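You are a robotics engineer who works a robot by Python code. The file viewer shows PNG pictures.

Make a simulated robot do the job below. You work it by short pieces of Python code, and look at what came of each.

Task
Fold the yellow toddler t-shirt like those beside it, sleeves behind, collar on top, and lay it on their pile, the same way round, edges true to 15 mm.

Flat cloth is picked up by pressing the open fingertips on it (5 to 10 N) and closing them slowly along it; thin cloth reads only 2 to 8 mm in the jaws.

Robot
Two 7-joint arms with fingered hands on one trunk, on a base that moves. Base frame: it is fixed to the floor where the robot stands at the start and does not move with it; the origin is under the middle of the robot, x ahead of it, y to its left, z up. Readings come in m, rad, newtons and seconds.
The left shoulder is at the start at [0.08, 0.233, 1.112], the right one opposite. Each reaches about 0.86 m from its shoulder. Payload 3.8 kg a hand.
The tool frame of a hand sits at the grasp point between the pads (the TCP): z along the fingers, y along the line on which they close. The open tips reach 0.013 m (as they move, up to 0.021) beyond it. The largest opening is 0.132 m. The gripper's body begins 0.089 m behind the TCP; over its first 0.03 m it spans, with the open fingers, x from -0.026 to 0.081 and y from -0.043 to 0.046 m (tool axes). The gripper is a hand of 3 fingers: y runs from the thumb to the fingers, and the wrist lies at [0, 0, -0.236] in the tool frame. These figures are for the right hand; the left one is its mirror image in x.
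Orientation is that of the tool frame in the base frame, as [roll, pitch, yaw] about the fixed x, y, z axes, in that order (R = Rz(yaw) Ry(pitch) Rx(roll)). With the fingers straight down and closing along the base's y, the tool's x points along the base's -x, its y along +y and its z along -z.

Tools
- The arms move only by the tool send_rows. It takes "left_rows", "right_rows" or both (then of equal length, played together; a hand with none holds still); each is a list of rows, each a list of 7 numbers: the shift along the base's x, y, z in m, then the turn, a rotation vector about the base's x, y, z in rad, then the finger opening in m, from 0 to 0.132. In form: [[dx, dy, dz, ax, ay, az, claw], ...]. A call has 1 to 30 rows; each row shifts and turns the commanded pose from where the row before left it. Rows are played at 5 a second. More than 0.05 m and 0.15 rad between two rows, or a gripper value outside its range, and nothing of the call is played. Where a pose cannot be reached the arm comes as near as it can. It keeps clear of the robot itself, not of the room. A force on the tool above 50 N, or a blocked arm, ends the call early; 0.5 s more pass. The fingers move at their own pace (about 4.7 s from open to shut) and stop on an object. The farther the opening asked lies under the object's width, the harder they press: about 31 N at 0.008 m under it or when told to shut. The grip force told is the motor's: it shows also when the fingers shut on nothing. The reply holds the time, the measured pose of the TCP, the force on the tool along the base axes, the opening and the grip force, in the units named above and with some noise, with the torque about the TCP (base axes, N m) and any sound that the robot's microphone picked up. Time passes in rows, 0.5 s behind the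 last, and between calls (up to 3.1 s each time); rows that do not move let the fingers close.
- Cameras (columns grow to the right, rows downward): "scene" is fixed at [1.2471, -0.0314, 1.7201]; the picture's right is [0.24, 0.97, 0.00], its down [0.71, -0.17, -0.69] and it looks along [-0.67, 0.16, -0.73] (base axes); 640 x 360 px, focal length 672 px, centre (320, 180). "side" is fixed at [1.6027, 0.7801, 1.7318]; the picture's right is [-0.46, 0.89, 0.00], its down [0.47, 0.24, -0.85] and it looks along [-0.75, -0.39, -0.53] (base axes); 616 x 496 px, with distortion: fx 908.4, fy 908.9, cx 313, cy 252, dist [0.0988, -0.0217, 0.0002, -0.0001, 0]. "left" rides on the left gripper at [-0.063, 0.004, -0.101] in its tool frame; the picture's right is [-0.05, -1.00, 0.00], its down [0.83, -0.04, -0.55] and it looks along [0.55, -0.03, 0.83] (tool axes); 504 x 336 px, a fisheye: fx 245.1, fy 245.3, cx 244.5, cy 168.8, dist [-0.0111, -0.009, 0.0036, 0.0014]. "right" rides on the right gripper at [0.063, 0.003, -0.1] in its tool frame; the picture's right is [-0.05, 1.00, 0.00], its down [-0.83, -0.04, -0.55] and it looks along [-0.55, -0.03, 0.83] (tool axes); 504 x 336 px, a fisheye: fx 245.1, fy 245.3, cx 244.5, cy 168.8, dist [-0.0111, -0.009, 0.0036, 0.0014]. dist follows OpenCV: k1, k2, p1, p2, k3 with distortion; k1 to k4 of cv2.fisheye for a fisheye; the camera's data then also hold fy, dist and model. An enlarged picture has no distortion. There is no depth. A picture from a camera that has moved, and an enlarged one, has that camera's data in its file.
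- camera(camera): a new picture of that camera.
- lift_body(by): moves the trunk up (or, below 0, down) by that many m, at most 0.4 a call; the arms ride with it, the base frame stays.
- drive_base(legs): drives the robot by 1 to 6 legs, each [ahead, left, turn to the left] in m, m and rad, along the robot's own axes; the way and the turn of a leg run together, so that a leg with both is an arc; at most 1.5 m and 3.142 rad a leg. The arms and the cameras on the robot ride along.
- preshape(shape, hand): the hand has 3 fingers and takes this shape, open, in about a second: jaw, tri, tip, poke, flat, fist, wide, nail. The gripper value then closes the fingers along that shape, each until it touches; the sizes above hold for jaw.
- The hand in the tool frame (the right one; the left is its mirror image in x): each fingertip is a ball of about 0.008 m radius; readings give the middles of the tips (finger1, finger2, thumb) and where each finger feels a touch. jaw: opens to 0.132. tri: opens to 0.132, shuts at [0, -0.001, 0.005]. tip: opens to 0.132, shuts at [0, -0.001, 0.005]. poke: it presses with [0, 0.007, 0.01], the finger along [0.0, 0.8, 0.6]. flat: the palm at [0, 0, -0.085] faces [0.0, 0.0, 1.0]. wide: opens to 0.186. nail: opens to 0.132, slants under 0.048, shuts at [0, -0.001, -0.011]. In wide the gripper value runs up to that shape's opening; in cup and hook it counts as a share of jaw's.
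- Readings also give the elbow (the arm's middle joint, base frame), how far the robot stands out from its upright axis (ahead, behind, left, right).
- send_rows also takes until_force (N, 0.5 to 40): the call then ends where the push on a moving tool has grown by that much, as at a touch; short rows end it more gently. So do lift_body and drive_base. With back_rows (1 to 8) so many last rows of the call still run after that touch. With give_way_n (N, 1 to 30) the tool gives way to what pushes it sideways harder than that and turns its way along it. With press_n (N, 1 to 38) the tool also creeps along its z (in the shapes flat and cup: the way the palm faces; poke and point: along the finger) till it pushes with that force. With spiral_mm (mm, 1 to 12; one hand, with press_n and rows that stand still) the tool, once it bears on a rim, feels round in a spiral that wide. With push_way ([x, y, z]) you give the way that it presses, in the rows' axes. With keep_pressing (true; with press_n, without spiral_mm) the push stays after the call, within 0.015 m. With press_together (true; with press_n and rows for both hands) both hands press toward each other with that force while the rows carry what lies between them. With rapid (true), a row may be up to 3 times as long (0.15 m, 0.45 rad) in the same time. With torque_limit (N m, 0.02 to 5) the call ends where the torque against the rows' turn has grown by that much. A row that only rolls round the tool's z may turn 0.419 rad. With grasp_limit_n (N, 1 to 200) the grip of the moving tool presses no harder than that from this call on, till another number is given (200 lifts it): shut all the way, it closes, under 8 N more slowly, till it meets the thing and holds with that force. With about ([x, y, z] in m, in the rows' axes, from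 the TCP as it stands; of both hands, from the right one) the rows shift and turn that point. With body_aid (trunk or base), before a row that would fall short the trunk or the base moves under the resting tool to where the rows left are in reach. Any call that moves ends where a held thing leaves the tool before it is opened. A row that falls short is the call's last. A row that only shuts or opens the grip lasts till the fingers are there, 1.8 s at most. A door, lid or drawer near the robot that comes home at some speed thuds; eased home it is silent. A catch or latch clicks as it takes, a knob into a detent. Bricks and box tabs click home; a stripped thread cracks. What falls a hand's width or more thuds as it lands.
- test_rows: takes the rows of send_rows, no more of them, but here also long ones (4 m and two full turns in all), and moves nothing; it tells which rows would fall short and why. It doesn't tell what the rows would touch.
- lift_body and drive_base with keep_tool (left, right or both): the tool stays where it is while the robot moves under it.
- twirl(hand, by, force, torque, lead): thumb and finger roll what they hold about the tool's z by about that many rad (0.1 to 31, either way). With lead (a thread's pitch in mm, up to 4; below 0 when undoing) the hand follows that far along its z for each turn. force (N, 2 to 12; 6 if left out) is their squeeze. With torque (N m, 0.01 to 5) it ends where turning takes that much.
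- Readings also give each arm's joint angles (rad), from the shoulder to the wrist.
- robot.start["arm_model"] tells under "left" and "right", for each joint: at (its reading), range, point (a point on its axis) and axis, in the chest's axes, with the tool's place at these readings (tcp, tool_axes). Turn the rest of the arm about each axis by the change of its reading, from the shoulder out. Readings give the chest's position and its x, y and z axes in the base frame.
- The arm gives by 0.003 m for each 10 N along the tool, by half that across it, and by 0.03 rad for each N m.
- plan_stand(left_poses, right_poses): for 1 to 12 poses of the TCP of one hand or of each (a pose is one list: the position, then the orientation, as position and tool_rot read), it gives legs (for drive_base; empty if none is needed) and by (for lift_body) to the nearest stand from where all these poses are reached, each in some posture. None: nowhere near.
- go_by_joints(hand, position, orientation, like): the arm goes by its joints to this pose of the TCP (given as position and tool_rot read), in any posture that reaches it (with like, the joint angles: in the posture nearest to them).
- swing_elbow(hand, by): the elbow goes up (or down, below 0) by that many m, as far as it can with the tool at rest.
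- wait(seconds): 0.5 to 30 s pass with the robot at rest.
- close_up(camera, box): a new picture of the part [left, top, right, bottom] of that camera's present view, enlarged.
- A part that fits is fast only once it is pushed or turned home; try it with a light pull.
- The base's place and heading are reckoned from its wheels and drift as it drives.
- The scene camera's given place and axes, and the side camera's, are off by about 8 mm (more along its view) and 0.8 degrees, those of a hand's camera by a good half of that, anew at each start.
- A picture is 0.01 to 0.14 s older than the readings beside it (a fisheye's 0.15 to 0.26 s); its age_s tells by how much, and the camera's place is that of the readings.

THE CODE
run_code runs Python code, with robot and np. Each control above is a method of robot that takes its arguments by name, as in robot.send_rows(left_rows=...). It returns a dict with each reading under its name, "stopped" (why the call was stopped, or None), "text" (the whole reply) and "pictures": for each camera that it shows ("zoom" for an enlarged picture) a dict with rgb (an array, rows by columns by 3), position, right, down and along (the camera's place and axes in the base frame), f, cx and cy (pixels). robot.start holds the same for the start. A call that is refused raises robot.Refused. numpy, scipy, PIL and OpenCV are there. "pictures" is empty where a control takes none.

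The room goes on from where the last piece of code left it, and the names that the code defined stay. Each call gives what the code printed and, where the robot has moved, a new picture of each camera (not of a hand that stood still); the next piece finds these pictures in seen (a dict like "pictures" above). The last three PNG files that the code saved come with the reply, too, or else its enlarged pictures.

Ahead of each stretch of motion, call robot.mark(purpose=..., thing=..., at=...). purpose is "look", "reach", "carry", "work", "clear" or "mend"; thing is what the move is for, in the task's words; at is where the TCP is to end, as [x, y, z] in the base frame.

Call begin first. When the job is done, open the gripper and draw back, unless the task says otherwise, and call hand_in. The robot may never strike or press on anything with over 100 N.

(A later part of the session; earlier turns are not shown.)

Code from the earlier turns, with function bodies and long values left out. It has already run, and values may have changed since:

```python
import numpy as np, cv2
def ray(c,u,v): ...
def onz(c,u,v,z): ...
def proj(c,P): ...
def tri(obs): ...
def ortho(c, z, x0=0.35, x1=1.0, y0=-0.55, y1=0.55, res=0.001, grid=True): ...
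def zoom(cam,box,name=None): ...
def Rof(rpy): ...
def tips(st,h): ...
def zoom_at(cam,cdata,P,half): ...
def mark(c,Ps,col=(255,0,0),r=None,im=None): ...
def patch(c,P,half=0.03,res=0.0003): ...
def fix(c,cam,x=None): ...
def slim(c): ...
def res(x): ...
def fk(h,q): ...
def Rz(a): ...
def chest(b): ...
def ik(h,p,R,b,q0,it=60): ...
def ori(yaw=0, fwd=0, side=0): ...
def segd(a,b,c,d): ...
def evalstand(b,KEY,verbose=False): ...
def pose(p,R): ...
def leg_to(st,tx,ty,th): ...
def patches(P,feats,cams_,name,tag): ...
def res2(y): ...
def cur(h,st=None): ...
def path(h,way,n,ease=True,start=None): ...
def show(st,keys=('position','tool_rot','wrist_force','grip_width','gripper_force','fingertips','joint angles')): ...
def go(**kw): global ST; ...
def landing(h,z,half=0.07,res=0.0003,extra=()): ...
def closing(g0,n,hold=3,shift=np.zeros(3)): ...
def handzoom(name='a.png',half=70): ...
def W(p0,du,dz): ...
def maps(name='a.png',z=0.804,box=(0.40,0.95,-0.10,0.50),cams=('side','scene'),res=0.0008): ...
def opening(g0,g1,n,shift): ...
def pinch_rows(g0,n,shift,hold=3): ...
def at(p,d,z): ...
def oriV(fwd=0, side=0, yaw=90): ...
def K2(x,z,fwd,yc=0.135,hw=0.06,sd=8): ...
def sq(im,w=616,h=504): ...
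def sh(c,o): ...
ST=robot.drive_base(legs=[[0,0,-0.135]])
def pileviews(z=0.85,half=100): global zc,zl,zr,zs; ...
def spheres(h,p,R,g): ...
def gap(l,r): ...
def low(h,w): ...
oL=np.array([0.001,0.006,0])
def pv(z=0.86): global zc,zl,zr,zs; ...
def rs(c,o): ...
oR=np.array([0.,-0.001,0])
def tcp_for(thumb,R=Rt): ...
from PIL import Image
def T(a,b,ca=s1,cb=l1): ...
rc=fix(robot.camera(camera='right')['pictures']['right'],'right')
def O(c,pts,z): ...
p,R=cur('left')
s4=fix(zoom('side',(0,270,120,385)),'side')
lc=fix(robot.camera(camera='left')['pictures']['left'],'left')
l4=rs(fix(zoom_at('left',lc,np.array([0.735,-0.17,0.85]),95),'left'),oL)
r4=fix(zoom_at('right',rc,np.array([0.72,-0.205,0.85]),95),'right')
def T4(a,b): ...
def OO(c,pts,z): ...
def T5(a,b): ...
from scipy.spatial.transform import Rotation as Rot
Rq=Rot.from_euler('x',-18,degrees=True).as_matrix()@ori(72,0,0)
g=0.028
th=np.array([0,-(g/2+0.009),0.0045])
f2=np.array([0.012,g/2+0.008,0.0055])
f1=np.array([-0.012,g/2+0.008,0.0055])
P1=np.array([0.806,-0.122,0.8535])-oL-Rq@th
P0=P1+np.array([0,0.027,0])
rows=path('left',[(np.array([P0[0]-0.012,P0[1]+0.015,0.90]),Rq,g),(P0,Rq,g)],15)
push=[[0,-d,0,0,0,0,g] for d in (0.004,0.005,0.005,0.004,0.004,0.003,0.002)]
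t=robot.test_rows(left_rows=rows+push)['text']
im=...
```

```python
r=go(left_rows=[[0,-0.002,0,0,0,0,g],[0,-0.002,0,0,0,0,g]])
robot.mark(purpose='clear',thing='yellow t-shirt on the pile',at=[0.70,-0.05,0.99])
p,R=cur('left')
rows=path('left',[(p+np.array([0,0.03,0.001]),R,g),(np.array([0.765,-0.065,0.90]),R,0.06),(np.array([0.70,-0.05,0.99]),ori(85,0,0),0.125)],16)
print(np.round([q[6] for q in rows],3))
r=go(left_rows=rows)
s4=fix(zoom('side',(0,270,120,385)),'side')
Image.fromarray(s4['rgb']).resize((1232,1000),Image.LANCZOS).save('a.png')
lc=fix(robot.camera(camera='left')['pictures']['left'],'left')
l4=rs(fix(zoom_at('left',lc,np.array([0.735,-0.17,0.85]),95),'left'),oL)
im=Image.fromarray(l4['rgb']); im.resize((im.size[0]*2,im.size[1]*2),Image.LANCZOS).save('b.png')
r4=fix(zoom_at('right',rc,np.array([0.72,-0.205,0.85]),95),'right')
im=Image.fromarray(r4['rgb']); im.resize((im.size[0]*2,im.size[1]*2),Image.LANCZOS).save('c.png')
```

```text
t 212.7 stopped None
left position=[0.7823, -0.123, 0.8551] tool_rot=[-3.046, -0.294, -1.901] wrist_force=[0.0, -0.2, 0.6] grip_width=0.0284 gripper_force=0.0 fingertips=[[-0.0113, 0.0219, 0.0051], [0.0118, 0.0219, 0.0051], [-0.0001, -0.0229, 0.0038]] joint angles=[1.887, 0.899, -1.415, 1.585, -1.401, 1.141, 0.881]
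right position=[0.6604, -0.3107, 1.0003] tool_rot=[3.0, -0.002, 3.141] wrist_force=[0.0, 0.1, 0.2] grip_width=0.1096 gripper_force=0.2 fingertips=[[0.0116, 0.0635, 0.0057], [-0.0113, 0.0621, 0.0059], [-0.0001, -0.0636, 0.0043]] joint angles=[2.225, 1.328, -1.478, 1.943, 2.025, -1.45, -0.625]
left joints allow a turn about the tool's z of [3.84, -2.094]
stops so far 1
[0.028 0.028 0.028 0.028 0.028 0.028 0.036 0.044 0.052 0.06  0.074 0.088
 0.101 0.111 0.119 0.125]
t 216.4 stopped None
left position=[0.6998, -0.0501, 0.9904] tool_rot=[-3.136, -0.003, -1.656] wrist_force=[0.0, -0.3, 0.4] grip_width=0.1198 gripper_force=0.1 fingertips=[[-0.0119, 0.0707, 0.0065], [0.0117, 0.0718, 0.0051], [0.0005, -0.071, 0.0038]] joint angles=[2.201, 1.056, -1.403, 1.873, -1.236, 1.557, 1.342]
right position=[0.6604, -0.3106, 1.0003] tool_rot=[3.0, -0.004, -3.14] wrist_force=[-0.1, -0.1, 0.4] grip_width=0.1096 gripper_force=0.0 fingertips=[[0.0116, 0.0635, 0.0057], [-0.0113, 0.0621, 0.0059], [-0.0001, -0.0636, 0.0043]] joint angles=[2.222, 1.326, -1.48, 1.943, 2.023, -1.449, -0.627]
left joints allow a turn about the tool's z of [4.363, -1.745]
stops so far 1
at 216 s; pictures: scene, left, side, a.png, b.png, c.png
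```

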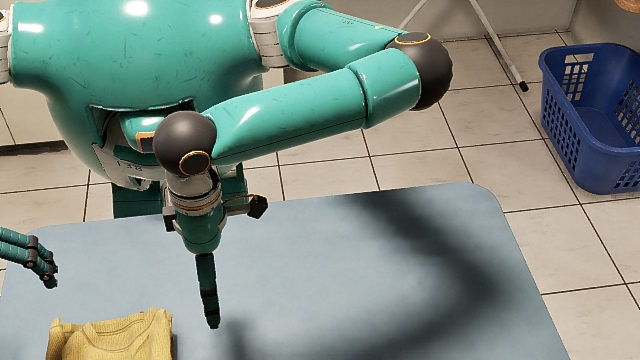

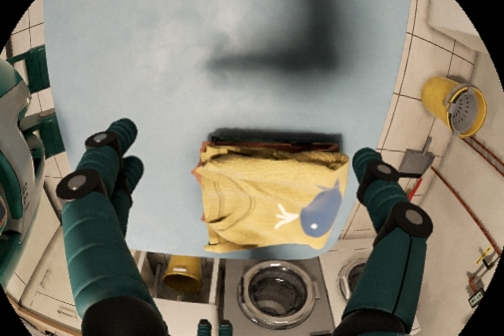

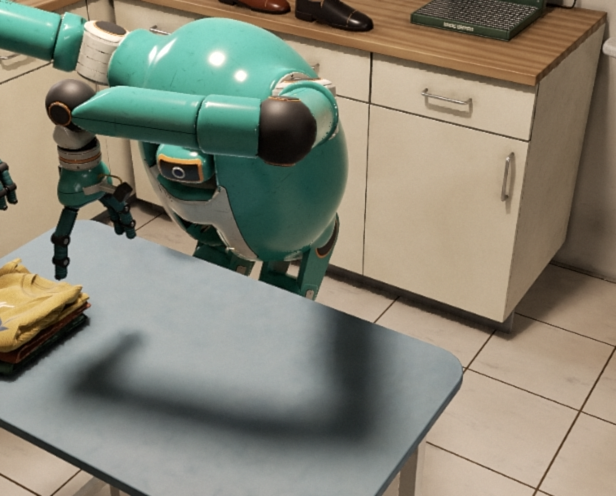

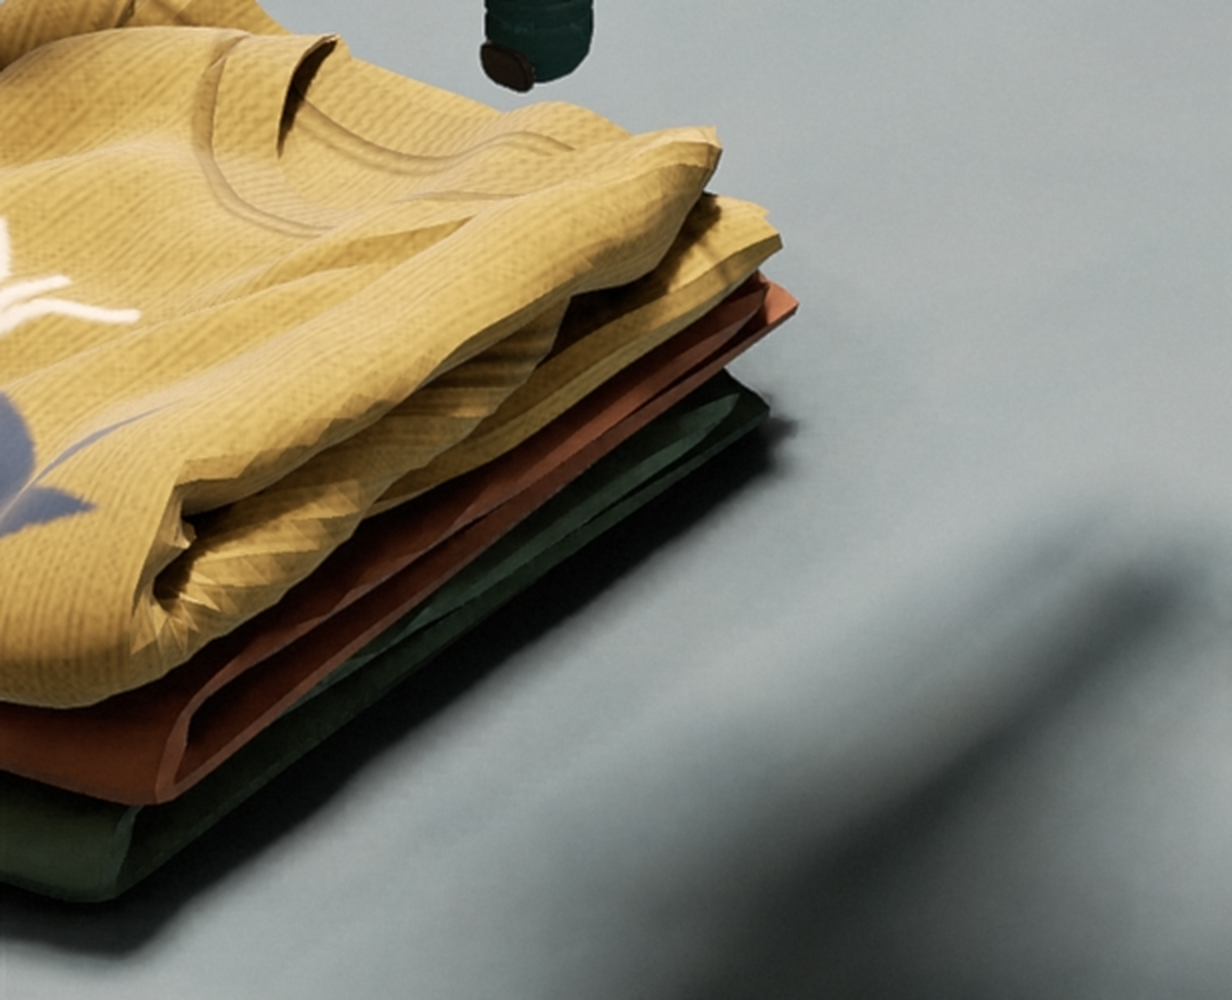

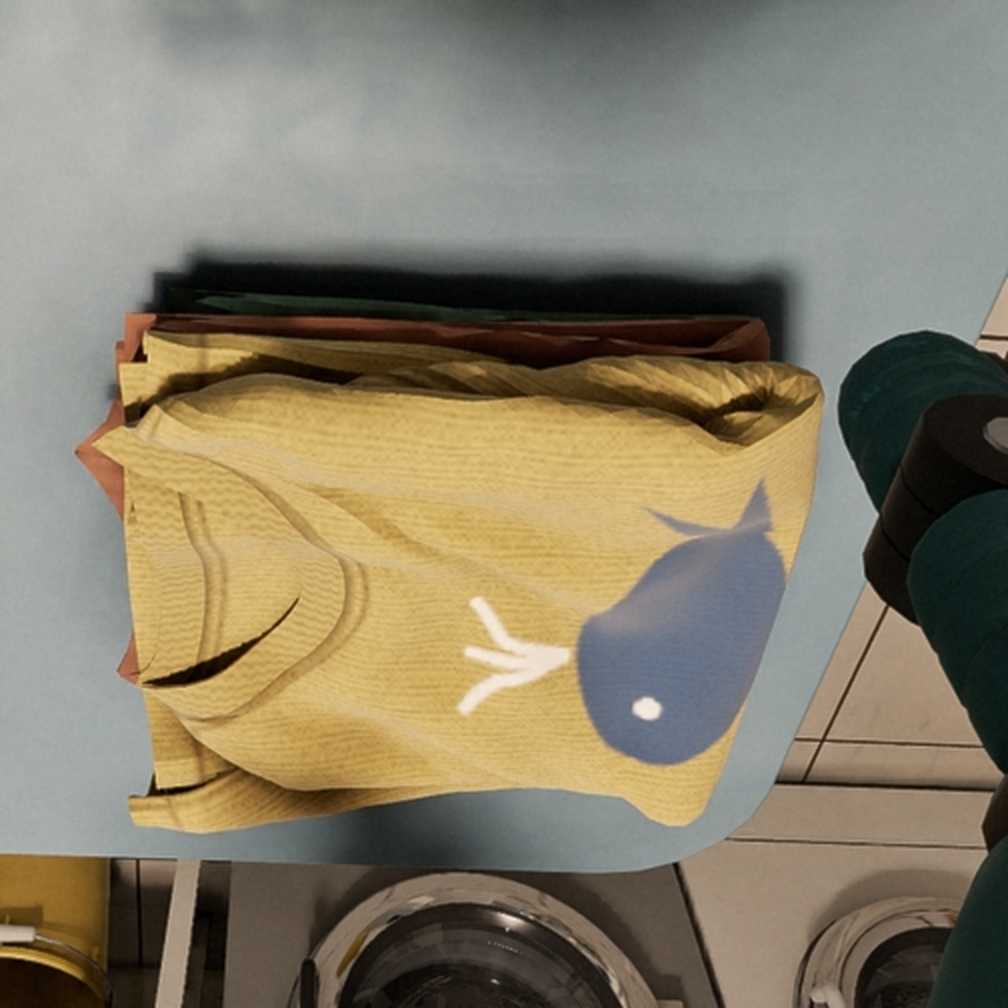

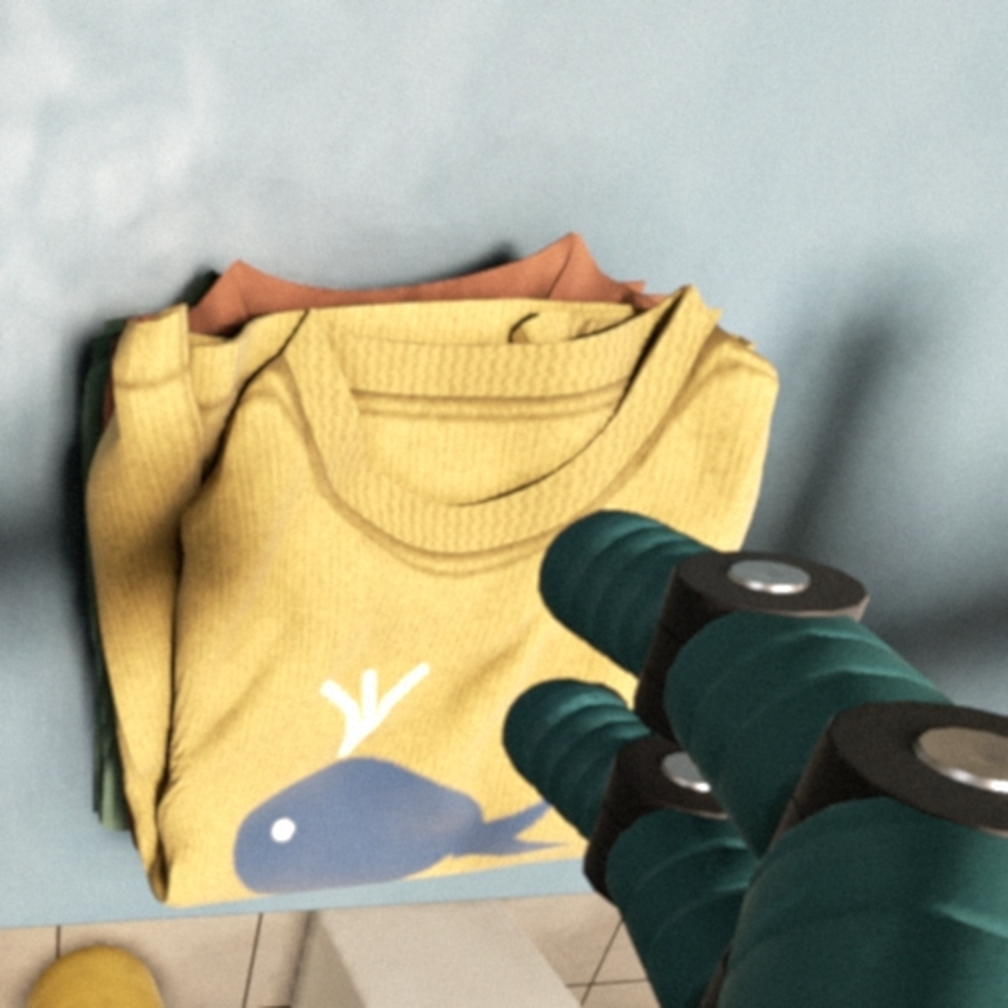

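```python
print('yel hem',T4((779,236),(145,330)))
print('org hem',T4((798,305),(126,314)))
print('roll far',T4((185,655),(783,366)))
print('shoulder',T4((715,128),(153,406)))
print('tail',T4((97,506),(763,479)))
print('tail2',T4((158,410),(645,508)))
print('top corner',T4((182,465),(722,440)))
for z in (0.856,0.862):
    print(z,'roll L',OO(l4,[(500,362),(600,356),(690,362),(765,361)],z),'side',OO(s4,[(440,455),(350,535),(280,600),(200,655)],z))
print('far L',OO(l4,[(822,385),(805,510),(750,690),(700,810)],0.86))
print('eye',T5((283,829),(646,709)),'spout',T5((427,667),(475,600)))
print('tail R',T5((572,845),(763,479)))
```

```text
yel hem (array([ 0.6549, -0.1118,  0.8517]), [0.0008, 0.0008])
org hem (array([ 0.6454, -0.1194,  0.827 ]), [0.0001, 0.0001])
roll far (array([ 0.8121, -0.1212,  0.8579]), [0.0015, 0.0015])
shoulder (array([ 0.6592, -0.1188,  0.877 ]), [0.0014, 0.0014])
tail (array([ 0.8048, -0.1422,  0.8782]), [0.0003, 0.0003])
tail2 (array([ 0.7778, -0.1516,  0.8778]), [0.0005, 0.0005])
top corner (array([ 0.7925, -0.1307,  0.8813]), [0.0018, 0.0018])
0.856 roll L [[0.7428, -0.1206], [0.7676, -0.1197], [0.7903, -0.1222], [0.809, -0.1225]] side [[0.7438, -0.1199], [0.7702, -0.1184], [0.7909, -0.1168], [0.8097, -0.1187]]
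0.862 roll L [[0.7417, -0.117], [0.7659, -0.1161], [0.788, -0.1186], [0.8063, -0.1189]] side [[0.7497, -0.1138], [0.7759, -0.1123], [0.7965, -0.1106], [0.8151, -0.1125]]
far L [[0.8228, -0.1276], [0.8273, -0.1673], [0.8259, -0.2371], [0.8202, -0.2948]]
eye (array([ 0.7932, -0.2373,  0.867 ]), [0.0008, 0.0008]) spout (array([ 0.7399, -0.1938,  0.8638]), [0.0007, 0.0007])
tail R (array([ 0.8049, -0.1413,  0.8809]), [0.0011, 0.0011])
at 216 s; pictures: none, as the robot has not moved
```

```python
pl,Rl=cur('left'); pr,Rr=cur('right')
print(ST.get('left_elbow'),ST.get('right_elbow'))
el=np.array([0.63,0.0,1.03]); er=np.array([0.59,-0.33,1.04])
lr=path('left',[(el,Rl,0.125)],7); rr=path('right',[(er,Rr,0.125)],7)
t=robot.test_rows(left_rows=lr,right_rows=rr)['text']; print(t)
if 'every row is in reach' in t:
    robot.mark(purpose='clear',thing='yellow t-shirt on the pile',at=er.tolist())
    r=go(left_rows=lr,right_rows=rr)
    pv()
```

```text
[0.6282, 0.2409, 1.2201] [0.4661, -0.5702, 1.226]
every row is in reach
left fingertips at the last pose, as now bent (base frame): [[0.561, 0.017, 1.023], [0.559, -0.006, 1.025], [0.701, -0.006, 1.026]]
right fingertips at the last pose, as now bent (base frame): [[0.578, -0.267, 1.043], [0.602, -0.267, 1.043], [0.59, -0.393, 1.027]]
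t 218.3 stopped None
left position=[0.6303, -0.0002, 1.0298] tool_rot=[-3.134, -0.004, -1.656] wrist_force=[-0.3, -0.5, 0.1] grip_width=0.125 gripper_force=0.1 fingertips=[[-0.0118, 0.0701, 0.0057], [0.0117, 0.0718, 0.0051], [0.0005, -0.071, 0.0038]] joint angles=[2.264, 1.26, -1.311, 2.14, -1.101, 1.609, 1.447]
right position=[0.5898, -0.3302, 1.0401] tool_rot=[3.002, -0.002, 3.141] wrist_force=[0.0, 0.3, 0.0] grip_width=0.1244 gripper_force=0.1 fingertips=[[0.012, 0.0712, 0.0058], [-0.0119, 0.0708, 0.0047], [0.0, -0.0725, 0.004]] joint angles=[2.288, 1.513, -1.391, 2.14, 2.131, -1.534, -0.559]
left joints allow a turn about the tool's z of [4.538, -1.571]
right joints allow a turn about the tool's z of [3.665, -2.443]
stops so far 1
at 218 s; pictures: scene, right, left, side, a.png, b.png
```

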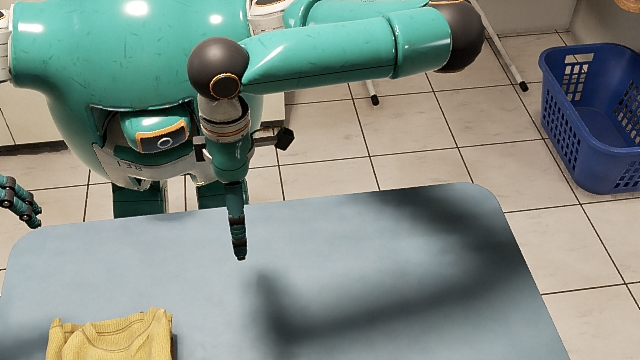

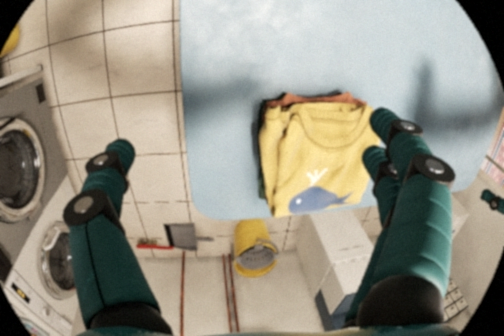

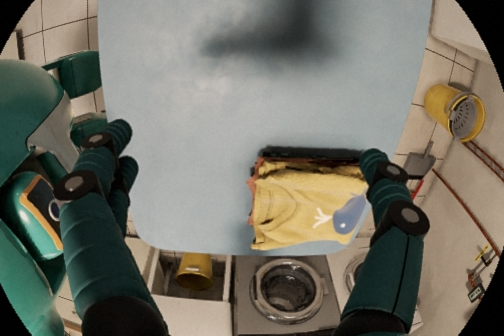

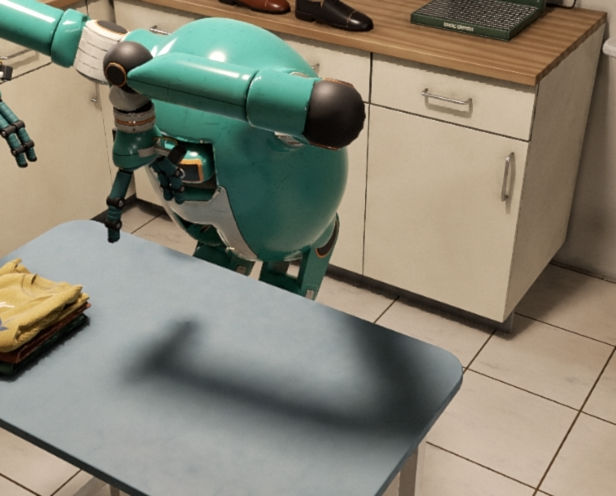

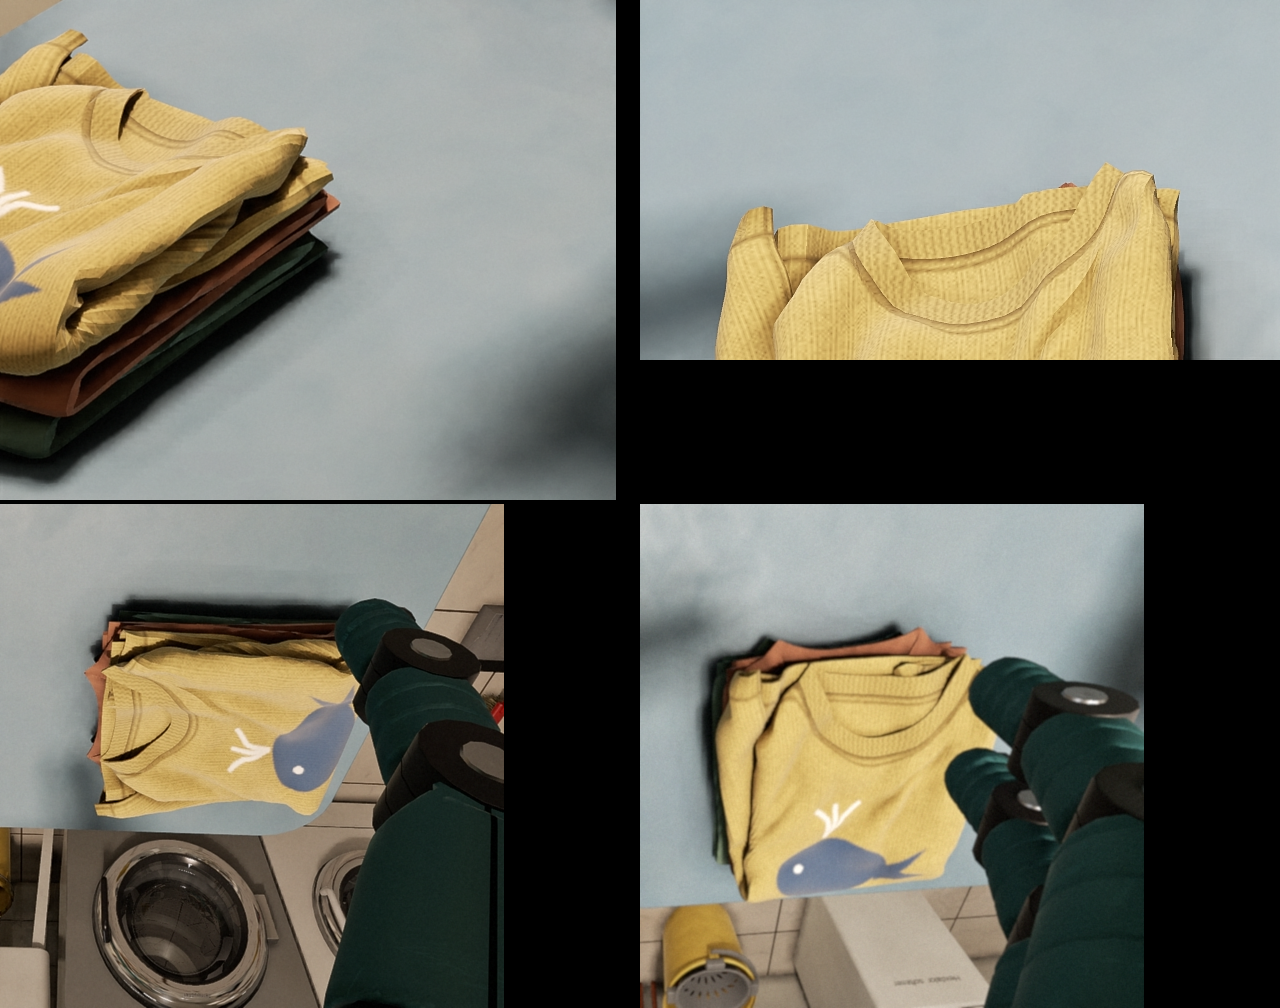

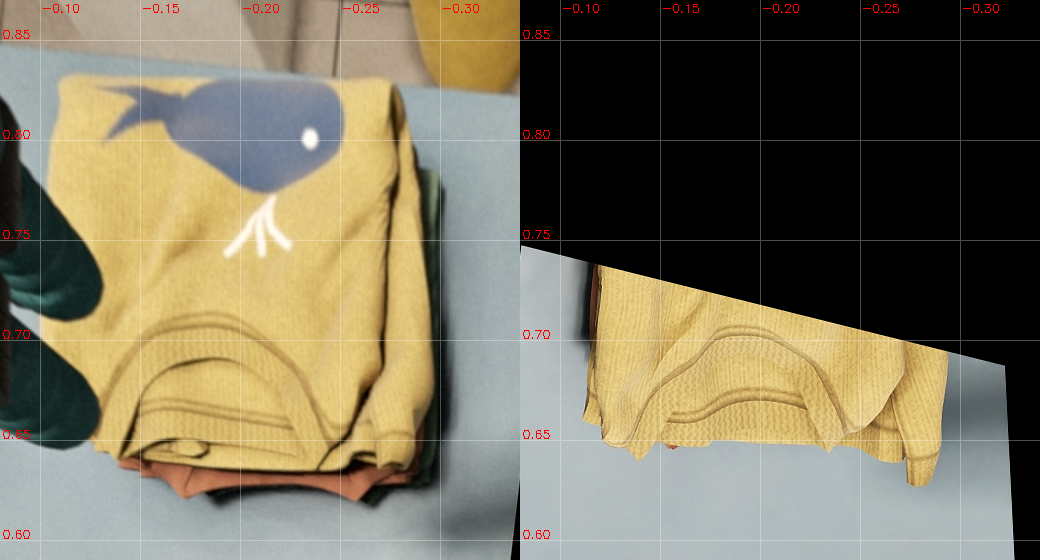

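Request:
hand_in()

```text
Handed in.
```

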